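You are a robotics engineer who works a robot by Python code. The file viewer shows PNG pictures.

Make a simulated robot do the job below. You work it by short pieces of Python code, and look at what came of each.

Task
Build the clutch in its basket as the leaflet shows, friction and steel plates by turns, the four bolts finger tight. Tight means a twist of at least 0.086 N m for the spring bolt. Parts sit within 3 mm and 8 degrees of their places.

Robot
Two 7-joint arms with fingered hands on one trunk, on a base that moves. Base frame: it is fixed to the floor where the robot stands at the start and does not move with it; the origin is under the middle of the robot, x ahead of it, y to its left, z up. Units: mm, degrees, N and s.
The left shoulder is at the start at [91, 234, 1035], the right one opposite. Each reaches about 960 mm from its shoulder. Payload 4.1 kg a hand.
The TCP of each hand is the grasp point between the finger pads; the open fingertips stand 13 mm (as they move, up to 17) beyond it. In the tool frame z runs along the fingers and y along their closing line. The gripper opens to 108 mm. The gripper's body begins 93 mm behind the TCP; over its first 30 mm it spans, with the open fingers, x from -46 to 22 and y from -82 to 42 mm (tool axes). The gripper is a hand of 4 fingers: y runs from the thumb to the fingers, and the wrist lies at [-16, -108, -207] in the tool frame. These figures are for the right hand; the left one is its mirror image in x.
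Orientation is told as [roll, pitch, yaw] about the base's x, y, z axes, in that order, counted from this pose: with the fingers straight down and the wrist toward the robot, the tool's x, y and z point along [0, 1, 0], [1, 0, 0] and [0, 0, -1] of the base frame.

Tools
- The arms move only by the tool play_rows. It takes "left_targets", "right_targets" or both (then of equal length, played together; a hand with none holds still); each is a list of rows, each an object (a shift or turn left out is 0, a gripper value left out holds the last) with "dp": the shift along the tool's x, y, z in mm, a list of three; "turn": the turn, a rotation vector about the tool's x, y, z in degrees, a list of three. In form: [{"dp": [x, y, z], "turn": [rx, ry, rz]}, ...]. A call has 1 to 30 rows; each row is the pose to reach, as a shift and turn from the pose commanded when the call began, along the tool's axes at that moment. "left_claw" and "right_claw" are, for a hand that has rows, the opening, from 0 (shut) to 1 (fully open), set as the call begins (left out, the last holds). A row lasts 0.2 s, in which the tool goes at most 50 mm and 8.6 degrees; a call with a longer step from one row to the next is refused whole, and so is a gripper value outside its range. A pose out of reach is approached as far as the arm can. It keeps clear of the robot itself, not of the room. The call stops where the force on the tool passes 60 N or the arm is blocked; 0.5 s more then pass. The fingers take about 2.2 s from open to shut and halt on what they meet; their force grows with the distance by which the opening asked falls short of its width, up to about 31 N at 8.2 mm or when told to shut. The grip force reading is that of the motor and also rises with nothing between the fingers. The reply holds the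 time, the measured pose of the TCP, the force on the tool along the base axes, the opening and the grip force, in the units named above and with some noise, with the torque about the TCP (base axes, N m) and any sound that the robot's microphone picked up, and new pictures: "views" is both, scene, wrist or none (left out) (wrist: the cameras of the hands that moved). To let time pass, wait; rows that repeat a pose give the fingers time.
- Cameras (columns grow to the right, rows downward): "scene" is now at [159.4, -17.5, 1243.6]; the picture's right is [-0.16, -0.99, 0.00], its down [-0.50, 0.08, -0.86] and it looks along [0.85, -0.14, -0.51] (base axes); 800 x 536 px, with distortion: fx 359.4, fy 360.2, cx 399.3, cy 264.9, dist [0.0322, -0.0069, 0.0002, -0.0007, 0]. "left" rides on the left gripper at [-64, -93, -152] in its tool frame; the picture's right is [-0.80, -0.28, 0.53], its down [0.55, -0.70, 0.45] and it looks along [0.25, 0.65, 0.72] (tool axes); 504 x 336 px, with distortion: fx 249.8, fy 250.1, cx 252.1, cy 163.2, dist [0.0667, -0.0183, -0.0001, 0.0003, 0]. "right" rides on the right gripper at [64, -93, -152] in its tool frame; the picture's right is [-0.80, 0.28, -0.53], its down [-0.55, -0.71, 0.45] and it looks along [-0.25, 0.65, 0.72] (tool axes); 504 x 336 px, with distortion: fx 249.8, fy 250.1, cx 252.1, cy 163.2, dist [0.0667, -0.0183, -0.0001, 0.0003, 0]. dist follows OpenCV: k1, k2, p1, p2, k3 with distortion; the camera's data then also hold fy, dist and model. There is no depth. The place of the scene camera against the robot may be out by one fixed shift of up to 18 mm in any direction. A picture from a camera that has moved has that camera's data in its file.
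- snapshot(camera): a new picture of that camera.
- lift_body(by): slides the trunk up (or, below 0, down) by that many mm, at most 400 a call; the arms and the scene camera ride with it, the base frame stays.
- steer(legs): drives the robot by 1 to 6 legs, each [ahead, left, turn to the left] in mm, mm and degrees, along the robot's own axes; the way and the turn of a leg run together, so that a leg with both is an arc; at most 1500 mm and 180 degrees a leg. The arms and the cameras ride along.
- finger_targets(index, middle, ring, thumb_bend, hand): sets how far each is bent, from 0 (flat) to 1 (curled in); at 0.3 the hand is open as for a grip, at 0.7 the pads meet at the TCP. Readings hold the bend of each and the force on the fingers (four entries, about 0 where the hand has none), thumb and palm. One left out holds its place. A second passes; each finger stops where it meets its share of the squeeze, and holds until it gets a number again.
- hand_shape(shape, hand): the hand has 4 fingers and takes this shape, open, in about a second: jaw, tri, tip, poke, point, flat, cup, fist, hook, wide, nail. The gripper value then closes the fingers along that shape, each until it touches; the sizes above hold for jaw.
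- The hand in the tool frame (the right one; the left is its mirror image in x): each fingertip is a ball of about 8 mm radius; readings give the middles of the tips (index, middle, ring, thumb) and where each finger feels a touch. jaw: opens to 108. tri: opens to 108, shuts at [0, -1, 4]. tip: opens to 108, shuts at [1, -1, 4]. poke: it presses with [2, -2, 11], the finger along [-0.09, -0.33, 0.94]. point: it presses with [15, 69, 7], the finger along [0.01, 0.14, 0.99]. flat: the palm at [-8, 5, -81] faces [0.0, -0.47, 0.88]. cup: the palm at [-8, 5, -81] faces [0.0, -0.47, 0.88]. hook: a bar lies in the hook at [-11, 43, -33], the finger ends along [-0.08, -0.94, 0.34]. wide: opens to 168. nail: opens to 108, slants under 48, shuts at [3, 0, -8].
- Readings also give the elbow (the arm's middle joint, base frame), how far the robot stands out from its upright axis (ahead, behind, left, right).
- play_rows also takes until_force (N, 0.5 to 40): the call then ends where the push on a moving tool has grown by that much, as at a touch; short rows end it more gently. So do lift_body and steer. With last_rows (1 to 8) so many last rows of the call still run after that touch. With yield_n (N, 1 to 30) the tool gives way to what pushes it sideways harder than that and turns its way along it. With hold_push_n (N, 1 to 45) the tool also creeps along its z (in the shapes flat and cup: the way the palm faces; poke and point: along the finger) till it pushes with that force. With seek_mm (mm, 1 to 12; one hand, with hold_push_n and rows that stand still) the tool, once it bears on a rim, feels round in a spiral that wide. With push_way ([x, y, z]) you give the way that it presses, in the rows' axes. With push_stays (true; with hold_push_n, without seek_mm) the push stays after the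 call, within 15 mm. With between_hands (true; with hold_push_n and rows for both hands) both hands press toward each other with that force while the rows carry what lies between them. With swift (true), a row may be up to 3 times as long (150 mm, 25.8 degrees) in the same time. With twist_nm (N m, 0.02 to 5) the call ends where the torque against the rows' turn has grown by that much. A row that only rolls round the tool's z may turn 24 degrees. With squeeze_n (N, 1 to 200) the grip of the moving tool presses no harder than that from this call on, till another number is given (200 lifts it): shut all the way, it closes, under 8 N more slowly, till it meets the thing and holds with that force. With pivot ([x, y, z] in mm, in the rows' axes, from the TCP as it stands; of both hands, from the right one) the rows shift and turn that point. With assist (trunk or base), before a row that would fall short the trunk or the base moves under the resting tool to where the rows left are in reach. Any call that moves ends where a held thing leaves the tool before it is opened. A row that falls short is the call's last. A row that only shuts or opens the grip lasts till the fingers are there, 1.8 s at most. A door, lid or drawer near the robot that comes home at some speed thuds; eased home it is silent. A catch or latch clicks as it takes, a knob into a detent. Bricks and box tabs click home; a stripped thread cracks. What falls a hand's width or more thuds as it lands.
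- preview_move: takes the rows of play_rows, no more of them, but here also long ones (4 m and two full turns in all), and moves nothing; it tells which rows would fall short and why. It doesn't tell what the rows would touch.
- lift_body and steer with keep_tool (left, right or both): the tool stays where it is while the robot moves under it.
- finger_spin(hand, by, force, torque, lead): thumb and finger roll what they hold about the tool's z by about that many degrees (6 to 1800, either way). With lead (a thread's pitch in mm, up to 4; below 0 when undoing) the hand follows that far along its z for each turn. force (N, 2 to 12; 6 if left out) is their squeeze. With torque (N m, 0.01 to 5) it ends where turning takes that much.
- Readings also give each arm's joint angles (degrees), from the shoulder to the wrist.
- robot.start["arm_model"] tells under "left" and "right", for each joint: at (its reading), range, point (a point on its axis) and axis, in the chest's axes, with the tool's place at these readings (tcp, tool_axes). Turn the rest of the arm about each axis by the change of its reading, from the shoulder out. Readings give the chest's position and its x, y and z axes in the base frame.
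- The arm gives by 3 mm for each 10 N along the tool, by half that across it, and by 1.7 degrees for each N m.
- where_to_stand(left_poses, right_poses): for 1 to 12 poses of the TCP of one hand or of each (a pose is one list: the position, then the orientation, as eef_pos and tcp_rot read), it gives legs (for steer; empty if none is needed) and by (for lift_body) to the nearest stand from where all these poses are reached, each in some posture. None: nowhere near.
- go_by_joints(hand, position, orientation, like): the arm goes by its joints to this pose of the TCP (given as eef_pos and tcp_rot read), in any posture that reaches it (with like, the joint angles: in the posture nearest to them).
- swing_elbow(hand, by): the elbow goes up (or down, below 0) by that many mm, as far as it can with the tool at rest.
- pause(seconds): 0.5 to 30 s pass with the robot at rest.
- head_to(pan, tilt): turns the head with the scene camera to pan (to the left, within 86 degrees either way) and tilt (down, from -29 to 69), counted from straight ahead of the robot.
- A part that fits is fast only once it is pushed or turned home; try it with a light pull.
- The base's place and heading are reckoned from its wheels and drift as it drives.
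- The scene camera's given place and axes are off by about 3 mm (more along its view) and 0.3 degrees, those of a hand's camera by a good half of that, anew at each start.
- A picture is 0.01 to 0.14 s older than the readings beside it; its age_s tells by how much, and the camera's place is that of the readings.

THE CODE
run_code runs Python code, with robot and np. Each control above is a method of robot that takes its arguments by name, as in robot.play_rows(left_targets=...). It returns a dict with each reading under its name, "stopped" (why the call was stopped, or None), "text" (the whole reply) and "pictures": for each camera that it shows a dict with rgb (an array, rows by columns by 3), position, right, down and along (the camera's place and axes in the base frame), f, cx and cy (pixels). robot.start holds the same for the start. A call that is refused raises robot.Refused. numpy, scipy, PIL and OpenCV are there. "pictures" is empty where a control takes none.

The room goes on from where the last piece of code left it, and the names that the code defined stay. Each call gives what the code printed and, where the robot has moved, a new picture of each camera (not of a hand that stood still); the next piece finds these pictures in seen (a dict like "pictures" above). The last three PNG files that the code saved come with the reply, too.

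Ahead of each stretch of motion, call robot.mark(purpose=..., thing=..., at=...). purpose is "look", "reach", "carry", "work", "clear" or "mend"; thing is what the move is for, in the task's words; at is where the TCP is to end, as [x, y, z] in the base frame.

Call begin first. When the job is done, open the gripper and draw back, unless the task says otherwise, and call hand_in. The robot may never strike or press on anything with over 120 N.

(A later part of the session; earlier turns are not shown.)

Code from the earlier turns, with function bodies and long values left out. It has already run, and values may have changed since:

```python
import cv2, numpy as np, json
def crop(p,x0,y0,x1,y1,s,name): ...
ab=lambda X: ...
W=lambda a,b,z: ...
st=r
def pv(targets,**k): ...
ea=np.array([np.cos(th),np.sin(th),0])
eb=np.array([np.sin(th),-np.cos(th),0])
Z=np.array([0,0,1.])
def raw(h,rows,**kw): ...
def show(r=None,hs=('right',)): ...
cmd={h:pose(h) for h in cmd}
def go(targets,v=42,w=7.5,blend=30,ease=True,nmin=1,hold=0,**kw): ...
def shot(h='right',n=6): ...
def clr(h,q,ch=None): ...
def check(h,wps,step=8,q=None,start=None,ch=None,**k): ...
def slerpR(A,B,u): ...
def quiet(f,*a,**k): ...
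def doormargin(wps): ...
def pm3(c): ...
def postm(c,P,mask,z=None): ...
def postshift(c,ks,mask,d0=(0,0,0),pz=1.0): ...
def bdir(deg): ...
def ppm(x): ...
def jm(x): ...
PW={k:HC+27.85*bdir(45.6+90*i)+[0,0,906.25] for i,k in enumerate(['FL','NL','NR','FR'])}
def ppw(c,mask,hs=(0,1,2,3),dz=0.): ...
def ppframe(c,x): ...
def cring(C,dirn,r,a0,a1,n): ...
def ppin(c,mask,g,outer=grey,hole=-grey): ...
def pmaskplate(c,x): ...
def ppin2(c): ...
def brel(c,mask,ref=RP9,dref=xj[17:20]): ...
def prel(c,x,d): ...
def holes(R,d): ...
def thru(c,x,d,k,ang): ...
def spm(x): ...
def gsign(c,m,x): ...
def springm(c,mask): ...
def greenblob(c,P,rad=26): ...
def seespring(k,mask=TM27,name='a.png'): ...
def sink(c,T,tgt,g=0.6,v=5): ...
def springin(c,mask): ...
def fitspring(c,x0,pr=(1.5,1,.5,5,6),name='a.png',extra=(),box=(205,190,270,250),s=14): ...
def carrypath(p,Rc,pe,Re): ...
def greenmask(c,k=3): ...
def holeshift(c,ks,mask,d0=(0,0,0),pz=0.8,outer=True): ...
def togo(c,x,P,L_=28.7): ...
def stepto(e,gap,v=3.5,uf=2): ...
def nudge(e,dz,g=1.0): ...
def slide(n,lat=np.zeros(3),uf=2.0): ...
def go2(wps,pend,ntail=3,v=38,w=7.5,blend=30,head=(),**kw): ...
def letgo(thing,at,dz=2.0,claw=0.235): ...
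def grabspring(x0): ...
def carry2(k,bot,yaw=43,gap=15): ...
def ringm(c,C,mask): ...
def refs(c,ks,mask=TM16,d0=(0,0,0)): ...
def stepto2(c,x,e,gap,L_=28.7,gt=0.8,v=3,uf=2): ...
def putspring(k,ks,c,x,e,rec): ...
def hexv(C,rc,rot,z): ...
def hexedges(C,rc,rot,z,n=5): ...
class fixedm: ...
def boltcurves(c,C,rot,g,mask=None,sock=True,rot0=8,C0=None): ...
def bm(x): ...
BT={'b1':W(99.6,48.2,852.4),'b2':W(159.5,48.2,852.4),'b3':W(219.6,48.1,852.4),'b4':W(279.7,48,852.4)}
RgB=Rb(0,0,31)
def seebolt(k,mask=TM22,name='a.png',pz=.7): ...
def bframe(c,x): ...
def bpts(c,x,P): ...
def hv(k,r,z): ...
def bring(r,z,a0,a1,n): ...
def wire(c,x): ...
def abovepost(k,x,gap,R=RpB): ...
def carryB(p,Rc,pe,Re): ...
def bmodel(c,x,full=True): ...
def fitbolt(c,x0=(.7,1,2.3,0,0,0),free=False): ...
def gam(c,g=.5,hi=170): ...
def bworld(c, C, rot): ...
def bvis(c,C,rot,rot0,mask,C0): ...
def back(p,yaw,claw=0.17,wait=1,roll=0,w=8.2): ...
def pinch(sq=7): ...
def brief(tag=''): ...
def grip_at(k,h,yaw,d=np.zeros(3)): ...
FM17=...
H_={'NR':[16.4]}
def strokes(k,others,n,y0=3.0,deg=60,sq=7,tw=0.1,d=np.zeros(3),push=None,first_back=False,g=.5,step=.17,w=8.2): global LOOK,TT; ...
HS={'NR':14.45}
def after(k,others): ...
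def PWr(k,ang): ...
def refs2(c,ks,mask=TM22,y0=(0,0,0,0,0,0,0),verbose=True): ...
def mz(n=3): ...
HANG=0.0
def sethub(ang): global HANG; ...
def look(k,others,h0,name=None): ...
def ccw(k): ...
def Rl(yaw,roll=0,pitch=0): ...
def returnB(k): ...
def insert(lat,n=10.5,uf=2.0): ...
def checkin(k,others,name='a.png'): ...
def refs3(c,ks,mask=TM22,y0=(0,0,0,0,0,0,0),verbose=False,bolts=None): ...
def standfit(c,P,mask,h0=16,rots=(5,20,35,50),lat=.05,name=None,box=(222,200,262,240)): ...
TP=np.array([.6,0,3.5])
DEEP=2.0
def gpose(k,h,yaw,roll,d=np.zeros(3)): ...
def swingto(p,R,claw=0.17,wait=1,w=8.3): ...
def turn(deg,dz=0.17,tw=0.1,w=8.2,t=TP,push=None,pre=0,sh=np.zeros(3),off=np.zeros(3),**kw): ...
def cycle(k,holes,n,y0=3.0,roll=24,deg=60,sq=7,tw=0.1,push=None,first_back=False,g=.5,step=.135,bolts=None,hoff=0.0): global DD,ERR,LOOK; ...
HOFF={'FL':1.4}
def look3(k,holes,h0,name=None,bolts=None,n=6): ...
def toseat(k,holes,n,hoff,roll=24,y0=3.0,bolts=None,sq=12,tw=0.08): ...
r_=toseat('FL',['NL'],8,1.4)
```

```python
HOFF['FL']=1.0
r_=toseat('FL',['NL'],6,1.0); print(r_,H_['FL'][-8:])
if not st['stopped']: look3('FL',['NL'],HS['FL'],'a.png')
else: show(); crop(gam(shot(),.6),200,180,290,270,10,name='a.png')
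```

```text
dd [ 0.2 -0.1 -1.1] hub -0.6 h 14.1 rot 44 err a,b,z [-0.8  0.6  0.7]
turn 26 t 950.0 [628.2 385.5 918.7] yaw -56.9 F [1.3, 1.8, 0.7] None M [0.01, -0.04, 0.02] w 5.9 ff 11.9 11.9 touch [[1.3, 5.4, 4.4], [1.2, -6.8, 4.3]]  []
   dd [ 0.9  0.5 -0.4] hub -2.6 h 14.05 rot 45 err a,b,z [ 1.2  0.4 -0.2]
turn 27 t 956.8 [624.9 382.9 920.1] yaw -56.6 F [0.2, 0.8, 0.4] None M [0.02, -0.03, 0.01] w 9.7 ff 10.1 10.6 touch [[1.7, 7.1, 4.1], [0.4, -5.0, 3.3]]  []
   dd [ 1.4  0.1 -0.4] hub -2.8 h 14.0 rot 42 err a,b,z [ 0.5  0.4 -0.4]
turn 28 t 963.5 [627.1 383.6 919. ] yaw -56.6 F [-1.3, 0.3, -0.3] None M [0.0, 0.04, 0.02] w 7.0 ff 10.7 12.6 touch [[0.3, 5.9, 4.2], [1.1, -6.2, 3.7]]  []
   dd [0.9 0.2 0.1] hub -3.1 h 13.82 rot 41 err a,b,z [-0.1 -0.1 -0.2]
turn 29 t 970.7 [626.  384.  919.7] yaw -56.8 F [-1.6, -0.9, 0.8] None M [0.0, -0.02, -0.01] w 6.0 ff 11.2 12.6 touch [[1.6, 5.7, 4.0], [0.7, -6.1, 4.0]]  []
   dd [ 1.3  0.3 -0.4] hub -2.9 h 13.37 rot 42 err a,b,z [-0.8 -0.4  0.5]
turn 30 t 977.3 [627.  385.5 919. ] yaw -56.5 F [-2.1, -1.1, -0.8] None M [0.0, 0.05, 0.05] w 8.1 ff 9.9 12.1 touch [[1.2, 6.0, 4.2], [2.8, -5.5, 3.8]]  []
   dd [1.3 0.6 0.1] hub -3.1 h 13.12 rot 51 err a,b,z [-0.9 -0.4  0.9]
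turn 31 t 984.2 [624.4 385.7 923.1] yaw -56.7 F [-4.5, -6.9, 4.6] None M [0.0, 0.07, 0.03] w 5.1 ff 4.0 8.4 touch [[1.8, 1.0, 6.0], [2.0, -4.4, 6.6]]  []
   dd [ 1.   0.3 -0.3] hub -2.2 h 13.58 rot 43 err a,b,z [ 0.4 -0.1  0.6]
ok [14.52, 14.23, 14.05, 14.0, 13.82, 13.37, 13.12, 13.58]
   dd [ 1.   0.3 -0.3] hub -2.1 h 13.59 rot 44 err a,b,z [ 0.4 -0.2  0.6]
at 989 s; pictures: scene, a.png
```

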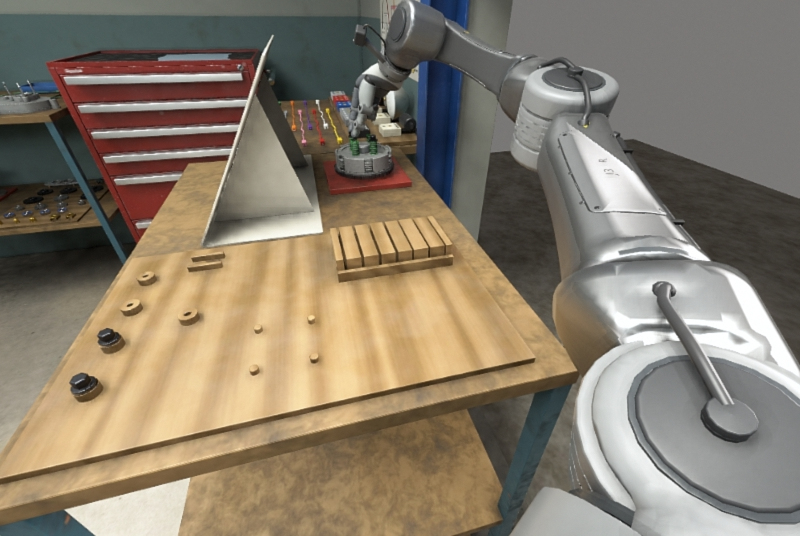

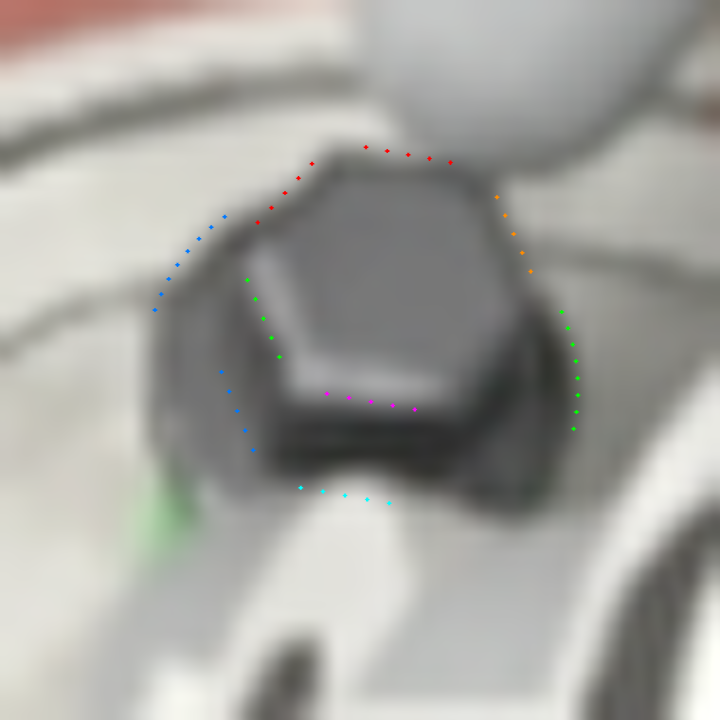

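```python
HOFF['FL']=0; HS['FL']=13.4
c,d,y,ERR=look3('FL',['NL'],13.4)
p,Rc=cmd['right']; e=ERR*[.6,.6,.7]
swingto(p+e,Rl(5,24),wait=0,w=1.5); c,d,y,ERR=look3('FL',['NL'],13.4)
def tighten(deg=34,sq=26,tw=0.11,sh=np.zeros(3)):
    pinch(10); brief('pinch'); ff=st['right_finger forces']
    if min(ff[0],ff[4])<4 or st['stopped']: return
    turn(deg,dz=0,tw=tw,w=2.4,off=.5*ERR*[1,1,0],squeeze_n=sq,sh=sh); brief('twist'); return mz(2)
if abs(ERR[2])<1.3 and np.hypot(*ERR[:2])<1.3:
    tighten(); c=shot(n=8); crop(gam(c,.6),200,180,290,270,10,name='a.png'); refs3(c,['NL'],verbose=True,bolts=[])
```

```text
dd [ 1.   0.3 -0.3] hub -2.2 h 13.56 rot 44 err a,b,z [ 0.5 -0.1  1.8]
   dd [0.4 0.8 0.1] hub -2.2 h 13.5 rot 44 err a,b,z [-1.  -1.1 -0.6]
at 990 s; pictures: scene
```

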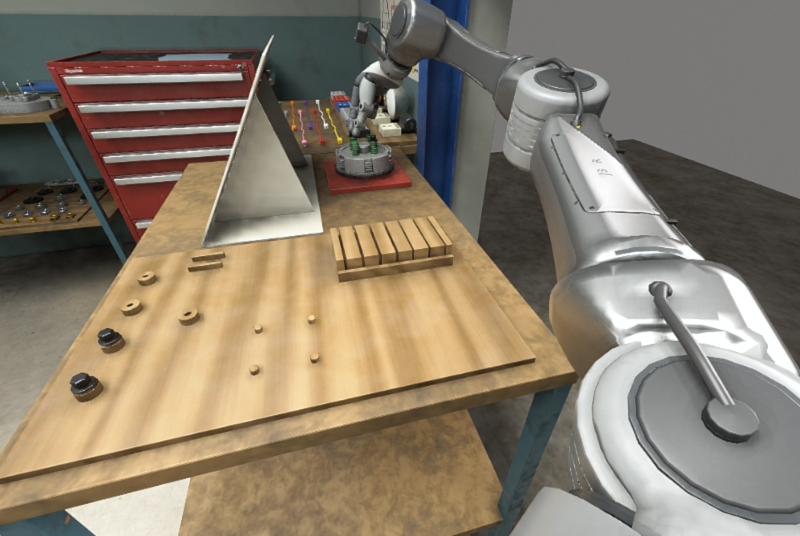

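```python
p,Rc=cmd['right']; go({'right':[(p+ERR*.75,Rc)]},v=1.0,ease=False,blend=0,nmin=2); c,d,y,ERR=look3('FL',['NL'],13.4)
def okerr(): 
    t=cmd['right'][1].T@(ERR*[1,1,0]); return abs(t[0])<.85 and abs(t[1])<1.4 and -.8<ERR[2]<1.3
if okerr():
    tighten(); c=shot(n=8); crop(gam(c,.6),200,180,290,270,10,name='a.png'); refs3(c,['NL'],verbose=True,bolts=[])
```

```text
dd [ 0.2 -0.2 -0.2] hub -2.0 h 13.5 rot 42 err a,b,z [0.3 0.7 0.1]
pinch t 992.4 [626.8 383.7 919.8] yaw 5.0 F [0.4, -0.1, -0.9] [0.26, 0.0, -0.12] M [-0.02, -0.05, 0.01] w 9.3 ff 8.4 7.7 touch [[1.0, 5.4, 4.3], [1.1, -6.4, 2.4]]  []
twist t 996.9 [626.6 381.9 924.7] yaw -28.4 F [2.6, 2.2, 6.8] None M [0.05, -0.11, 0.05] w 3.3 ff 29.8 22.9 touch [[-0.7, 6.1, 7.5], [-0.3, -1.4, 7.2]]  []
Mz [0.05, 0.09, 0.07] 0.07
fit [0.03, -0.26, -0.41, -0.79, 0.01, 0.05, -0.05] sd [0.27, 0.46, 0.52, 1.04, 0.38, 0.36, 0.29] n [24, 24, 19] med 0.11
at 998 s; pictures: scene, right, a.png
```

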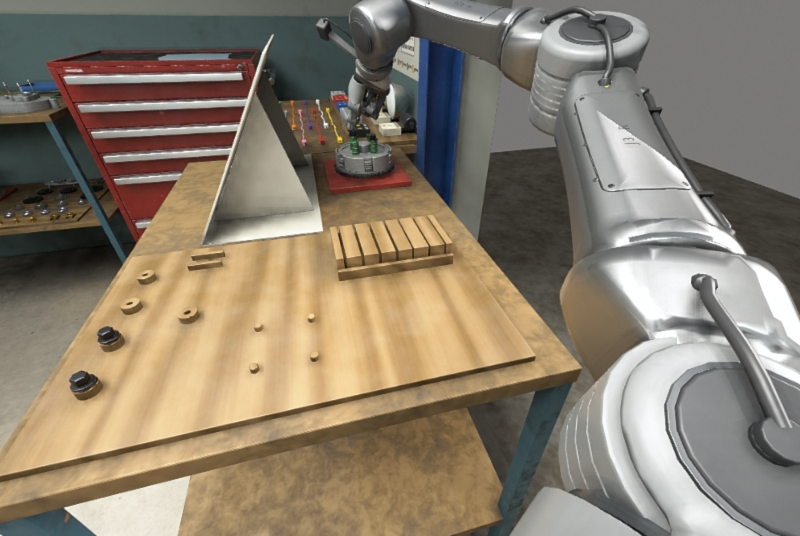

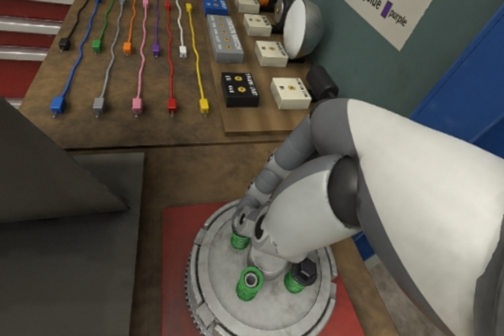

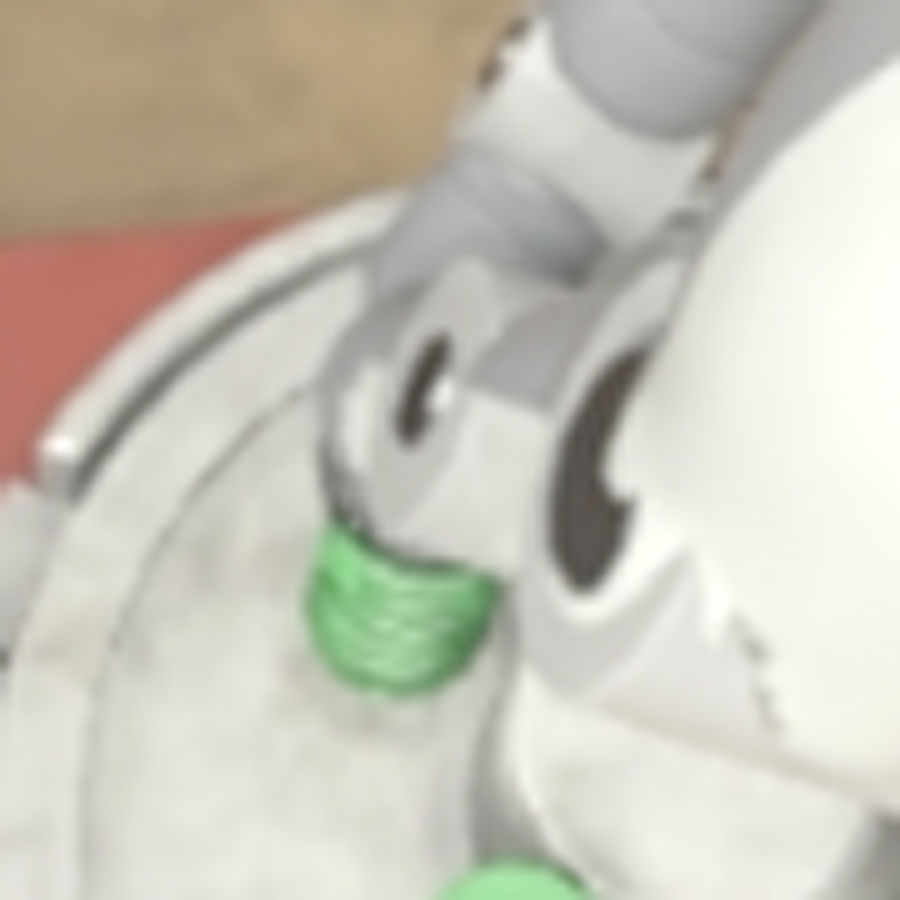

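```python
show()
robot.mark(purpose='mend',thing='spring bolt',at=[float(v) for v in gpose('FL',12.4,0,24)[0]])
raw('right',[{'dp':[0,0,0]}],right_claw=0.17); brief('open')
c=shot(n=8); yy,m=refs3(c,['NL'],verbose=True); y=standfit(c,PWr('FL',yy[3])+yy[:3],FM17,h0=13.4,name='a.png'); print(ab(c['tp']),ab(cmd['right'][0]))
overlay(gam(c,.8),[q[1] for q in m(yy)],box=(170,180,350,335),s=5,name='b.png');
```

```text
t 997.9 stopped None base [296.1, -261.2, 52.0] chest z 918.4
  right [1204.3, 37.9, 924.7] [24.4, -0.1, -4.4] ab [626.6 381.9 924.7] F [2.1, 1.4, 5.7] Fm [2.84, 2.02, 6.69] M [0.04, -0.09, 0.07] w 3.3 26.5 ff [29.5, 0.0, 0.1, 0.0, 22.5, 0.0]
    tips [[2.0, 6.7, 3.2], [-9.9, -2.6, -62.9], [-27.0, -5.1, -71.4], [2.2, -3.3, 0.9]] touch [[-0.8, 6.2, 8.1], None, None, [-0.3, -2.2, 6.9]] q [99.2, 75.1, -91.0, 53.2, -92.9, 60.5, -113.5] el [ 197.   591.2 1068.6]
open t 1000.0 [626.7 382.7 924. ] yaw -28.4 F [0.4, 0.2, 0.3] [0.28, -0.13, 0.15] M [-0.04, 0.0, -0.01] w 19.4 ff 0.0 0.0 touch []  []
fit [0.11, -0.28, -0.09, -0.75, 0.07, 0.12, 0.0] sd [0.26, 0.46, 0.51, 1.04, 0.38, 0.35, 0.29] n [24, 24, 19, 0, 0, 0, 0, 0, 0, 0, 0] med 0.1
fit [13.71, 21.5, -0.0, 0.01] sd [0.31, 5.82, 0.05, 0.05] n [5, 2, 4, 0, 5, 5, 8, 8] med 0.15
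[627.1 383.1 924.5] [626.6 384.8 920.1]
at 1000 s; pictures: scene, right, a.png, b.png
```

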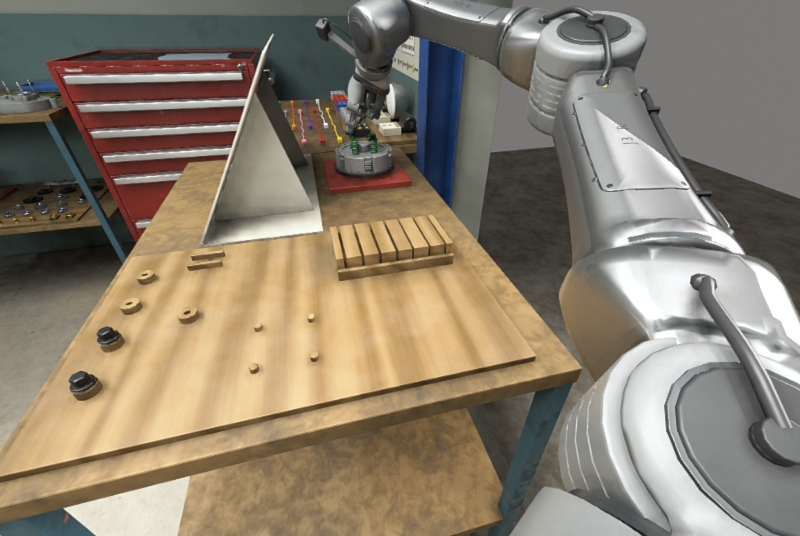

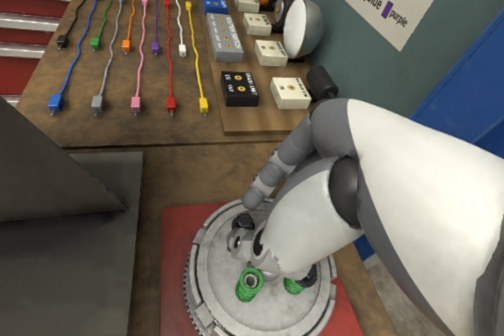

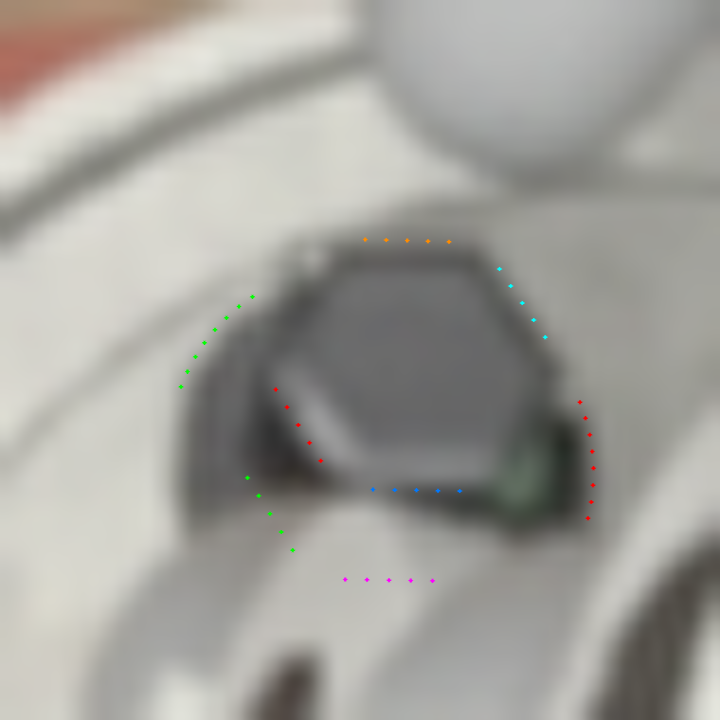

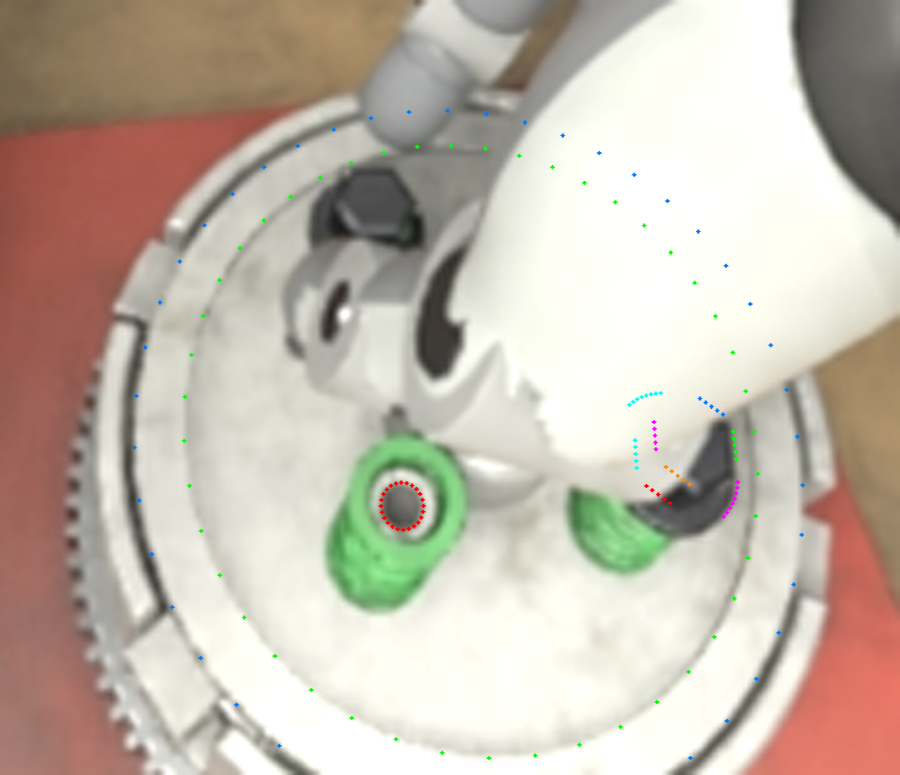

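```python
print(clr('right',np.array(st['right_joint angles']))[0])
DEEP=3.0; sethub(yy[3]*.7)
cmd['right']=(c['tp'].copy(),c['tR'].copy())
robot.mark(purpose='work',thing='spring bolt',at=[float(v) for v in gpose('FL',13.4,-7,24)[0]])
swingto(*gpose('FL',13.4,-7,24,np.array([.3,.1,-.2])),wait=0,w=5); brief('back'); print(st['right_joint angles'],st['chest position'])
c,d,y,ERR=look3('FL',['NL'],13.4,'a.png'); print(okerr())
```

```text
{'leaf': 64, 'rack': 165, 'door': 98, 'post': 106, 'bench': 97}
back t 1001.8 [627.1 384.8 913.4] yaw -7.3 F [0.2, 0.7, 0.2] None M [0.0, 0.02, 0.0] w 19.4 ff 0.3 0.0 touch [[-0.5, 11.4, 7.9]]  []
[90.2, 75.4, -81.7, 45.7, -75.8, 56.5, -147.8] [298.4, -260.2, 919.1]
   dd [ 0.6 -0.1 -1.4] hub -3.2 h 13.42 rot 24 err a,b,z [0.7 0.4 4.6]
False
at 1002 s; pictures: scene, right, a.png
```

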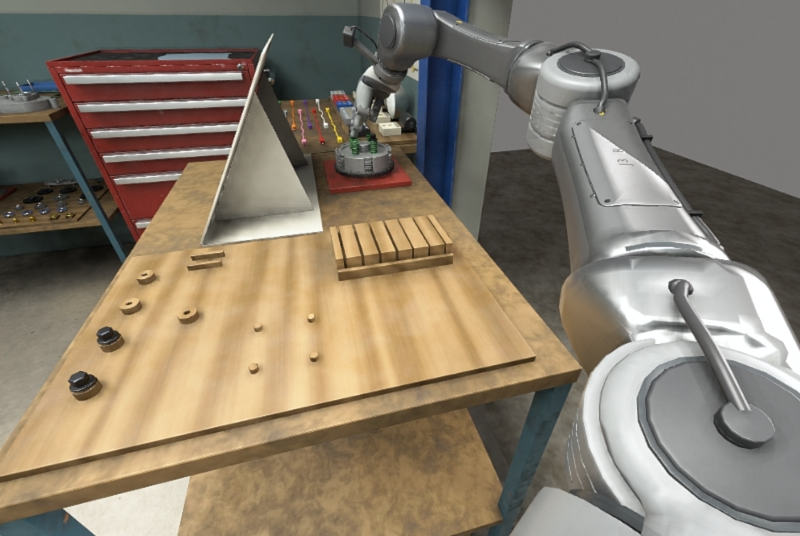

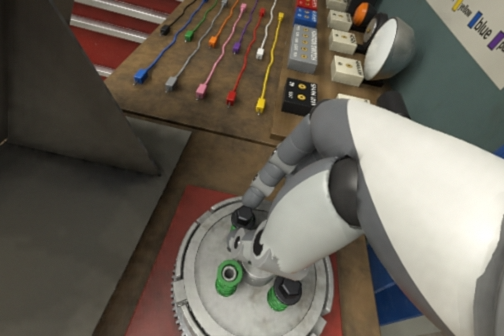

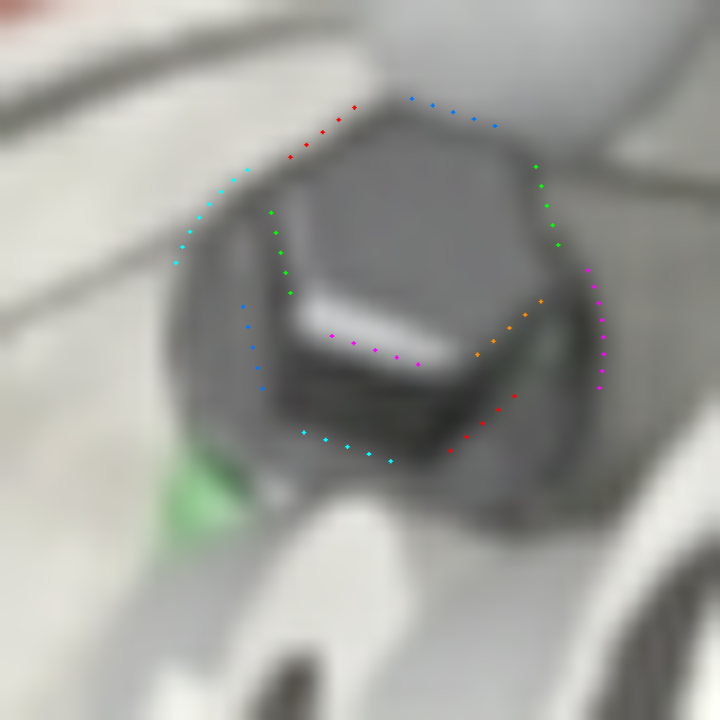

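```python
p,Rc=cmd['right']; e=ERR*[.6,.6,.85]; go({'right':[(p+e,Rc)]},v=2.0,ease=False,blend=0,nmin=2); cmd['right']=(p,Rc)
c,d,y,ERR=look3('FL',['NL'],13.4); print(okerr())
def tighten(deg=34,sq=23,tw=0.13,sh=np.zeros(3),dz=1.0):
    pinch(10); brief('pinch'); ff=st['right_finger forces']
    if min(ff[0],ff[4])<4 or st['stopped']: return
    turn(deg,dz=0,tw=tw,w=3,off=.5*ERR*[1,1,0],squeeze_n=sq,sh=sh-Z*dz); brief('twist'); return mz(2)
if okerr():
    tighten(); c=shot(n=8); crop(gam(c,.6),200,180,290,270,10,name='a.png'); show()
```

```text
dd [ 1.3 -1.1 -0.5] hub -3.1 h 13.21 rot 25 err a,b,z [-0.7 -0.3  0.8]
True
pinch t 1004.0 [628.7 385.2 918. ] yaw -7.2 F [1.0, 0.1, 1.1] [0.68, -0.2, 0.29] M [-0.01, -0.02, 0.01] w 7.8 ff 9.5 8.1 touch [[0.8, 6.2, 5.1], [-0.4, -5.9, 3.3]]  []
twist t 1009.0 [625.9 384.8 919. ] yaw -40.8 F [2.9, -0.2, 1.1] None M [0.01, -0.04, 0.09] w 5.8 ff 24.6 22.1 touch [[0.4, 6.4, 4.3], [1.3, -6.0, 3.6]]  []
Mz [0.09, 0.11, 0.11] 0.103
t 1010.0 stopped None base [296.1, -261.2, 52.0] chest z 919.1
  right [1204.8, 35.0, 919.0] [24.1, 0.2, -17.0] ab [625.9 384.7 919. ] F [1.5, -0.2, -0.5] Fm [2.47, -0.12, -0.2] M [-0.02, -0.07, 0.11] w 5.8 23.5 ff [24.8, 0.0, 0.0, 0.1, 22.1, 0.0]
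    tips [[1.7, 9.7, 5.3], [-8.3, -2.9, -63.6], [-26.4, -5.4, -70.9], [0.6, -11.5, 3.0]] touch [[1.1, 6.7, 3.7], None, None, [1.9, -5.4, 2.9]] q [101.5, 72.9, -93.3, 54.7, -100.8, 66.8, -97.3] el [ 202.6  573.8 1076.8]
at 1010 s; pictures: scene, right, a.png
```

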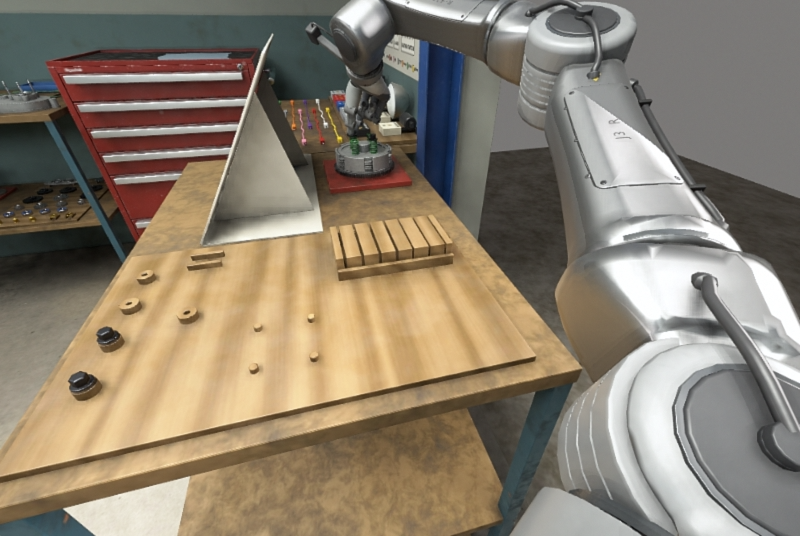

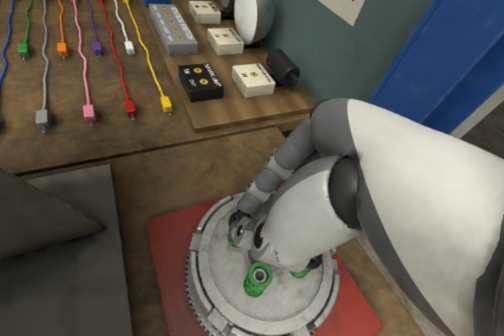

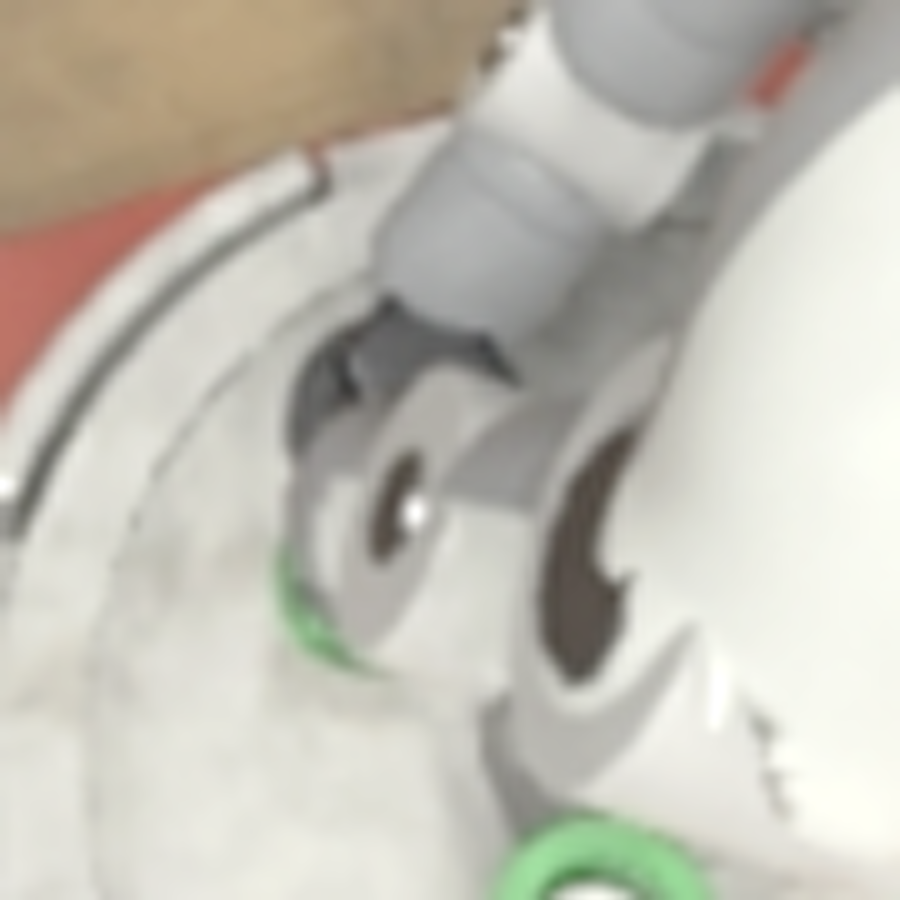

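```python
print(clr('right',np.array(st['right_joint angles']))[0])
turn(15,dz=0,tw=0.07,w=1.7,t=(1.2,-.6,3.7),squeeze_n=26,sh=-Z*.4); brief('twist'); mz(3)
c=shot(n=8); crop(gam(c,.6),200,180,290,270,10,name='a.png'); show()
```

```text
{'leaf': 48, 'rack': 167, 'door': 92, 'post': 107, 'bench': 100}
twist t 1012.7 [625.5 384.4 918.9] yaw -55.7 F [0.0, -0.4, 1.3] None M [0.05, -0.01, 0.14] w 5.3 ff 26.7 26.3 touch [[1.0, 6.2, 3.6], [2.0, -7.3, 3.1]]  []
Mz [0.14, 0.15, 0.17, 0.17] 0.158
t 1014.2 stopped None base [296.1, -261.2, 52.0] chest z 919.1
  right [1204.4, 35.3, 918.9] [24.1, 0.1, -31.8] ab [625.7 384.3 918.9] F [-0.1, -0.4, 0.9] Fm [-0.14, -0.64, 0.42] M [-0.02, -0.04, 0.17] w 5.3 25.8 ff [26.6, 0.0, 0.1, 0.0, 26.5, 0.0]
    tips [[1.7, 9.7, 5.3], [-8.3, -2.9, -63.6], [-26.4, -5.4, -70.9], [0.6, -11.5, 3.0]] touch [[0.5, 5.5, 3.8], None, None, [2.1, -7.5, 2.7]] q [103.8, 68.1, -96.2, 51.9, -105.7, 75.6, -82.5] el [ 207.9  542.7 1083.1]
at 1014 s; pictures: scene, right, a.png
```

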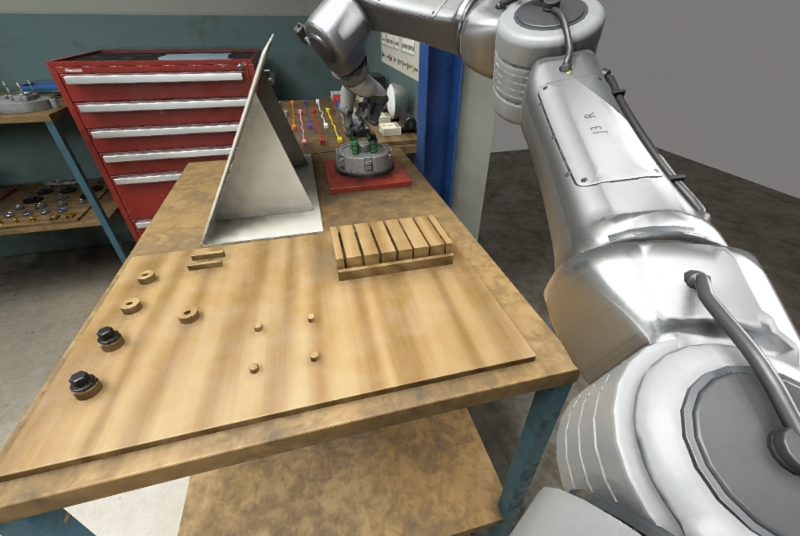

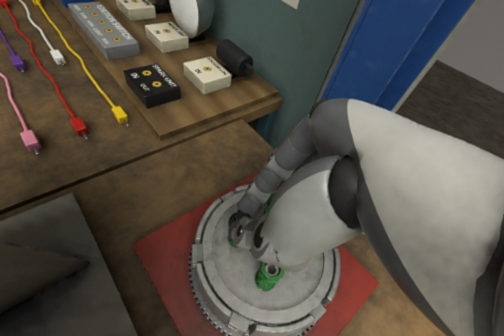

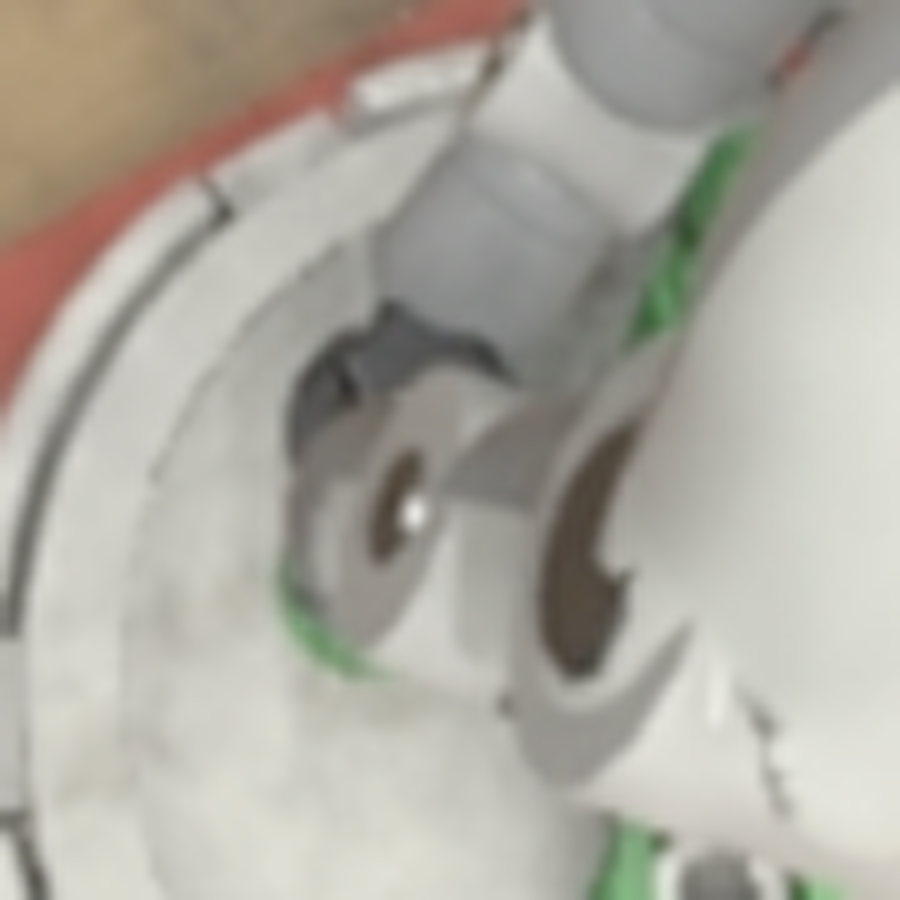

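```python
print(ab(cmd['right'][0]),ab(c['tp']))
wps,pre=returnB('b2'); m_=doormargin(wps); pv({'right':wps});
```

```text
[625.4 383.8 918. ] [625.9 384.  918.8]
worst {'leaf': 33, 'rack': 123, 'door': 23, 'post': 107, 'bench': 93} err 0.0 dq 2.8 end q [117.1  51.2 -85.8 108.5 -95.4  76.1 -98.2] el [ 185.8  427.1 1153.2]
23 every row is in reach
right fingertips at the last pose, as now bent (base frame): [[647.0, 163.0, 880.0], [649.0, 146.0, 948.0], [662.0, 133.0, 956.0], [635.0, 144.0, 882.0]]
at 1014 s; pictures: scene
```

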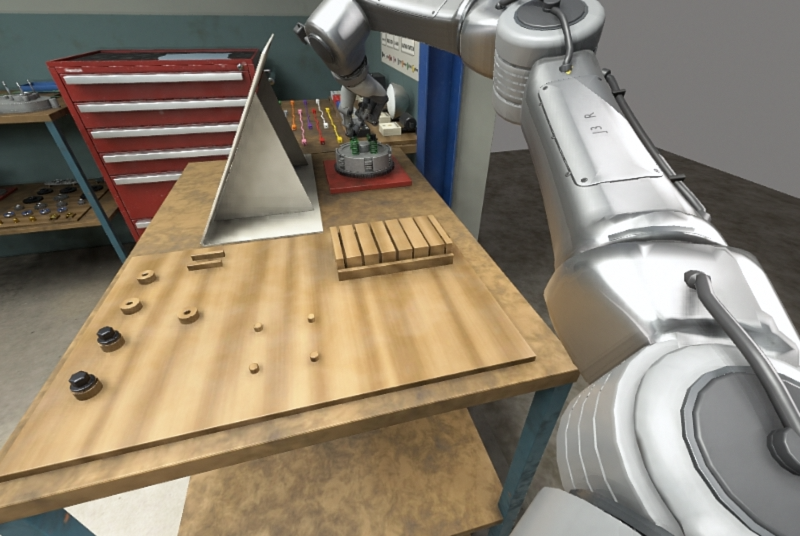

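```python
def returnB(k,zm=925):
    p,Rc=cmd['right']; pre=BT[k]+[0,0,21]-RgB@np.array([.4,0,0]); a_=ab(pre)[0]
    a0,b0,_=ab(p)
    return [(p+[0,0,26],slerpR(Rc,RgB,.08)),(W(a0-55,max(b0,402),953),slerpR(Rc,RgB,.42)),(W(460,402,944),slerpR(Rc,RgB,.66)),(W(300,382,zm),slerpR(Rc,RgB,.83)),(W(min(a_+25,250),130,zm-12),RgB),(pre+[0,0,10],RgB)],pre
wps,pre=returnB('b2'); m_=doormargin(wps)
if m_['leaf']>=20 and m_['door']>=35:
    robot.mark(purpose='clear',thing='spring bolt',at=[float(v) for v in wps[0][0]])
    raw('right',[{'dp':[0,0,0]}],right_claw=0.205); brief('open')
    RB30=shot(n=8); yy,_=refs3(RB30,['NL'],bolts=[],verbose=True); y=standfit(RB30,PWr('FL',yy[3])+yy[:3],FM17,h0=13.4,name='b.png')
    robot.mark(purpose='reach',thing='spring bolt',at=[float(v) for v in BT['b2']+[0,0,2]])
    p,Rc=cmd['right']
    go2(wps,pre,ntail=2,head=[(p+[0,0,3],Rc),(p+[0,0,9],Rc),(p+[0,0,17],Rc)]); show()
    c,T=seebolt('b2')
```

```text
worst {'leaf': 33, 'rack': 96, 'door': 29, 'post': 111, 'bench': 93} err 0.0 dq 2.8 end q [117.1  51.2 -85.8 108.5 -95.4  76.1 -98.2] el [ 185.8  427.1 1153.2]
at 1014 s; pictures: none, as the robot has not moved
```

```python
check('right',wps,step=4)
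for b2 in (365,350):
  for yf in (.83,.7):
    w2=list(wps); w2[3]=(W(290,b2,925),slerpR(cmd['right'][1],RgB,yf)); w2[2]=(W(450,398,944),slerpR(cmd['right'][1],RgB,.6)); print(b2,yf); doormargin(w2)
```

```text
0 [625.4 383.8 925.9] [ 104.3   68.1  -96.    51.2 -105.4   75.5  -85.4] 0 el [ 206.6  545.4 1087. ] {'leaf': 33}
4 [618.4 386.2 944.6] [ 105.5   70.7  -94.9   53.  -104.    73.5  -95. ] 0 el [ 199.3  560.7 1093. ] {'leaf': 42}
8 [602.9 391.3 947.7] [ 105.7   74.7  -94.1   58.2 -102.6   71.3 -102.5] 0 el [ 189.4  585.9 1094.1] {}
12 [587.1 396.5 950.3] [ 105.6   78.3  -93.2   62.3 -100.5   69.1 -110.9] 0 el [ 179.5  608.  1093.4] {}
16 [567.6 401.  952. ] [ 105.5   81.9  -92.2   66.6  -98.    67.5 -119.3] 0 el [ 168.5  629.5 1091.9] {}
20 [528.3 402.  949.6] [ 106.    87.1  -91.5   75.3  -96.1   67.  -124.9] 0 el [ 149.7  659.  1090.6] {}
24 [483.3 402.  945.9] [ 106.6   92.3  -90.7   84.1  -93.9   66.9 -130.3] 0 el [ 129.   686.2 1087.9] {}
28 [436.  399.  941.1] [ 107.5   96.7  -90.    92.8  -92.4   67.6 -133. ] 0 el [ 109.3  708.2 1085. ] {}
32 [389.1 393.1 935.6] [ 108.7  100.2  -89.2  101.4  -91.9   69.  -132.5] 0 el [  92.2  724.9 1082.2] {}
36 [342.2 387.3 930. ] [ 109.9  103.3  -88.3  109.3  -90.9   70.4 -132.1] 0 el [  76.8  738.5 1079. ] {}
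40 [298.8 371.3 924.9] [ 111.3  104.1  -87.2  116.   -90.    71.9 -130.3] 0 el [  72.   741.6 1079.6] {}
44 [276.1 329.8 922.5] [ 112.4   98.7  -86.4  118.6  -90.5   73.2 -124.9] 0 el [  95.2  717.1 1092.3] {}
48 [256.3 286.5 920.5] [ 113.6   92.1  -85.8  119.7  -91.1   74.3 -119.5] 0 el [ 120.2  683.9 1106.9] {}
52 [236.5 243.2 918.4] [ 114.7   85.   -85.4  119.7  -91.4   75.2 -114.8] 0 el [ 142.8  644.6 1121.5] {'door': 46}
56 [216.7 200.  916.3] [ 115.7   77.6  -85.   118.7  -91.6   75.8 -110.8] 0 el [ 160.9  600.3 1135. ] {'door': 33}
60 [196.9 156.7 914.3] [ 116.7   70.1  -84.7  116.6  -91.7   76.2 -107.8] 0 el [ 173.6  552.9 1146.4] {'door': 32}
64 [179.7 113.1 906.6] [ 117.2   62.5  -84.8  113.8  -92.6   76.3 -104.3] 0 el [ 181.8  503.  1153.4] {}
68 [166.3  70.  891.2] [ 117.2   54.9  -85.5  110.5  -94.5   76.1 -100. ] 0 el [ 185.8  452.2 1154.3] {}
70 [159.7  48.5 883.4] [117.1  51.2 -85.8 108.5 -95.4  76.1 -98.2] 0 el [ 185.8  427.1 1153.2] {}
worst {'leaf': 33, 'rack': 96, 'door': 29, 'post': 111, 'bench': 93} err 0.0 dq 2.8 end q [117.1  51.2 -85.8 108.5 -95.4  76.1 -98.2] el [ 185.8  427.1 1153.2]
365 0.83
worst {'leaf': 33, 'rack': 96, 'door': 27, 'post': 111, 'bench': 93} err 0.0 dq 2.9 end q [117.5  51.2 -86.3 108.5 -95.2  75.7 -98.2] el [ 184.7  427.2 1155. ]
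365 0.7
worst {'leaf': 33, 'rack': 95, 'door': 27, 'post': 111, 'bench': 93} err 0.0 dq 2.9 end q [117.1  51.2 -85.8 108.5 -95.4  76.1 -98.2] el [ 185.9  427.1 1153.1]
350 0.83
worst {'leaf': 33, 'rack': 97, 'door': 27, 'post': 111, 'bench': 93} err 0.0 dq 2.8 end q [117.5  51.2 -86.3 108.5 -95.1  75.7 -98.2] el [ 184.7  427.2 1155. ]
350 0.7
worst {'leaf': 33, 'rack': 96, 'door': 27, 'post': 111, 'bench': 93} err 0.0 dq 2.8 end q [117.1  51.2 -85.8 108.5 -95.4  76.1 -98.2] el [ 185.9  427.1 1153.1]
at 1014 s; pictures: none, as the robot has not moved
```

```python
robot.mark(purpose='clear',thing='spring bolt',at=[float(v) for v in wps[0][0]])
raw('right',[{'dp':[0,0,0]}],right_claw=0.205); brief('open')
RB30=shot(n=8); yy,_=refs3(RB30,['NL'],bolts=[],verbose=True); y=standfit(RB30,PWr('FL',yy[3])+yy[:3],FM17,h0=13.4,name='b.png'); FLROT=y[1]
if max(st['right_finger forces'])<1:
    robot.mark(purpose='reach',thing='spring bolt',at=[float(v) for v in BT['b2']+[0,0,2]])
    p,Rc=cmd['right']
    go2(wps,pre,ntail=2,head=[(p+[0,0,3],Rc),(p+[0,0,9],Rc),(p+[0,0,17],Rc)]); show()
    c,T=seebolt('b2')
```

```text
open t 1015.7 [625.9 384.  916.8] yaw -55.9 F [0.7, 0.1, 0.2] [0.17, 0.03, 0.34] M [0.05, -0.01, 0.0] w 22.7 ff 0.1 0.0 touch []  []
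fit [-0.16, 0.29, -0.63, -0.0, -0.0, -0.01, -0.06] sd [0.51, 0.51, 0.58, 4.0, 0.5, 0.5, 0.29] n [0, 22, 25] med 0.11
fit [12.86, -6.24, 0.01, -0.0] sd [0.26, 4.52, 0.05, 0.05] n [5, 5, 5, 0, 5, 5, 8, 8] med 0.12
t 1022.8 stopped None base [296.1, -261.2, 52.0] chest z 917.2
  right [642.9, 153.7, 876.8] [0.2, -0.2, 54.7] ab [160.9  47.8 876.8] F [0.2, 0.1, 0.1] Fm None M [0.0, -0.04, -0.01] w 22.6 0.0 ff [0.0, 0.1, 0.0, 0.1, 0.0, 0.0]
    tips [[-0.1, 19.3, 4.4], [-8.7, -4.7, -51.1], [-26.8, -8.4, -59.9], [-1.2, -20.1, 3.3]] touch None q [117.7, 51.0, -87.8, 109.1, -96.2, 74.3, -96.7] el [ 185.7  425.2 1152.2]
  ["right joints allow a turn about the tool's z of: [320.0, -50.0]"]
fit [160.22, 49.24, -0.1, 0.87] sd [0.36, 0.11, 0.62, 2.57] n [5, 5, 5, 4, 5, 5, 0, 8, 19, 20] med 0.1
tp [161.4  48.1 875.4] cmd [159.7  48.5 873.4] top in tool [-0.5 -1.6 23.1]
at 1023 s; pictures: scene, right, b.png, a.png
```

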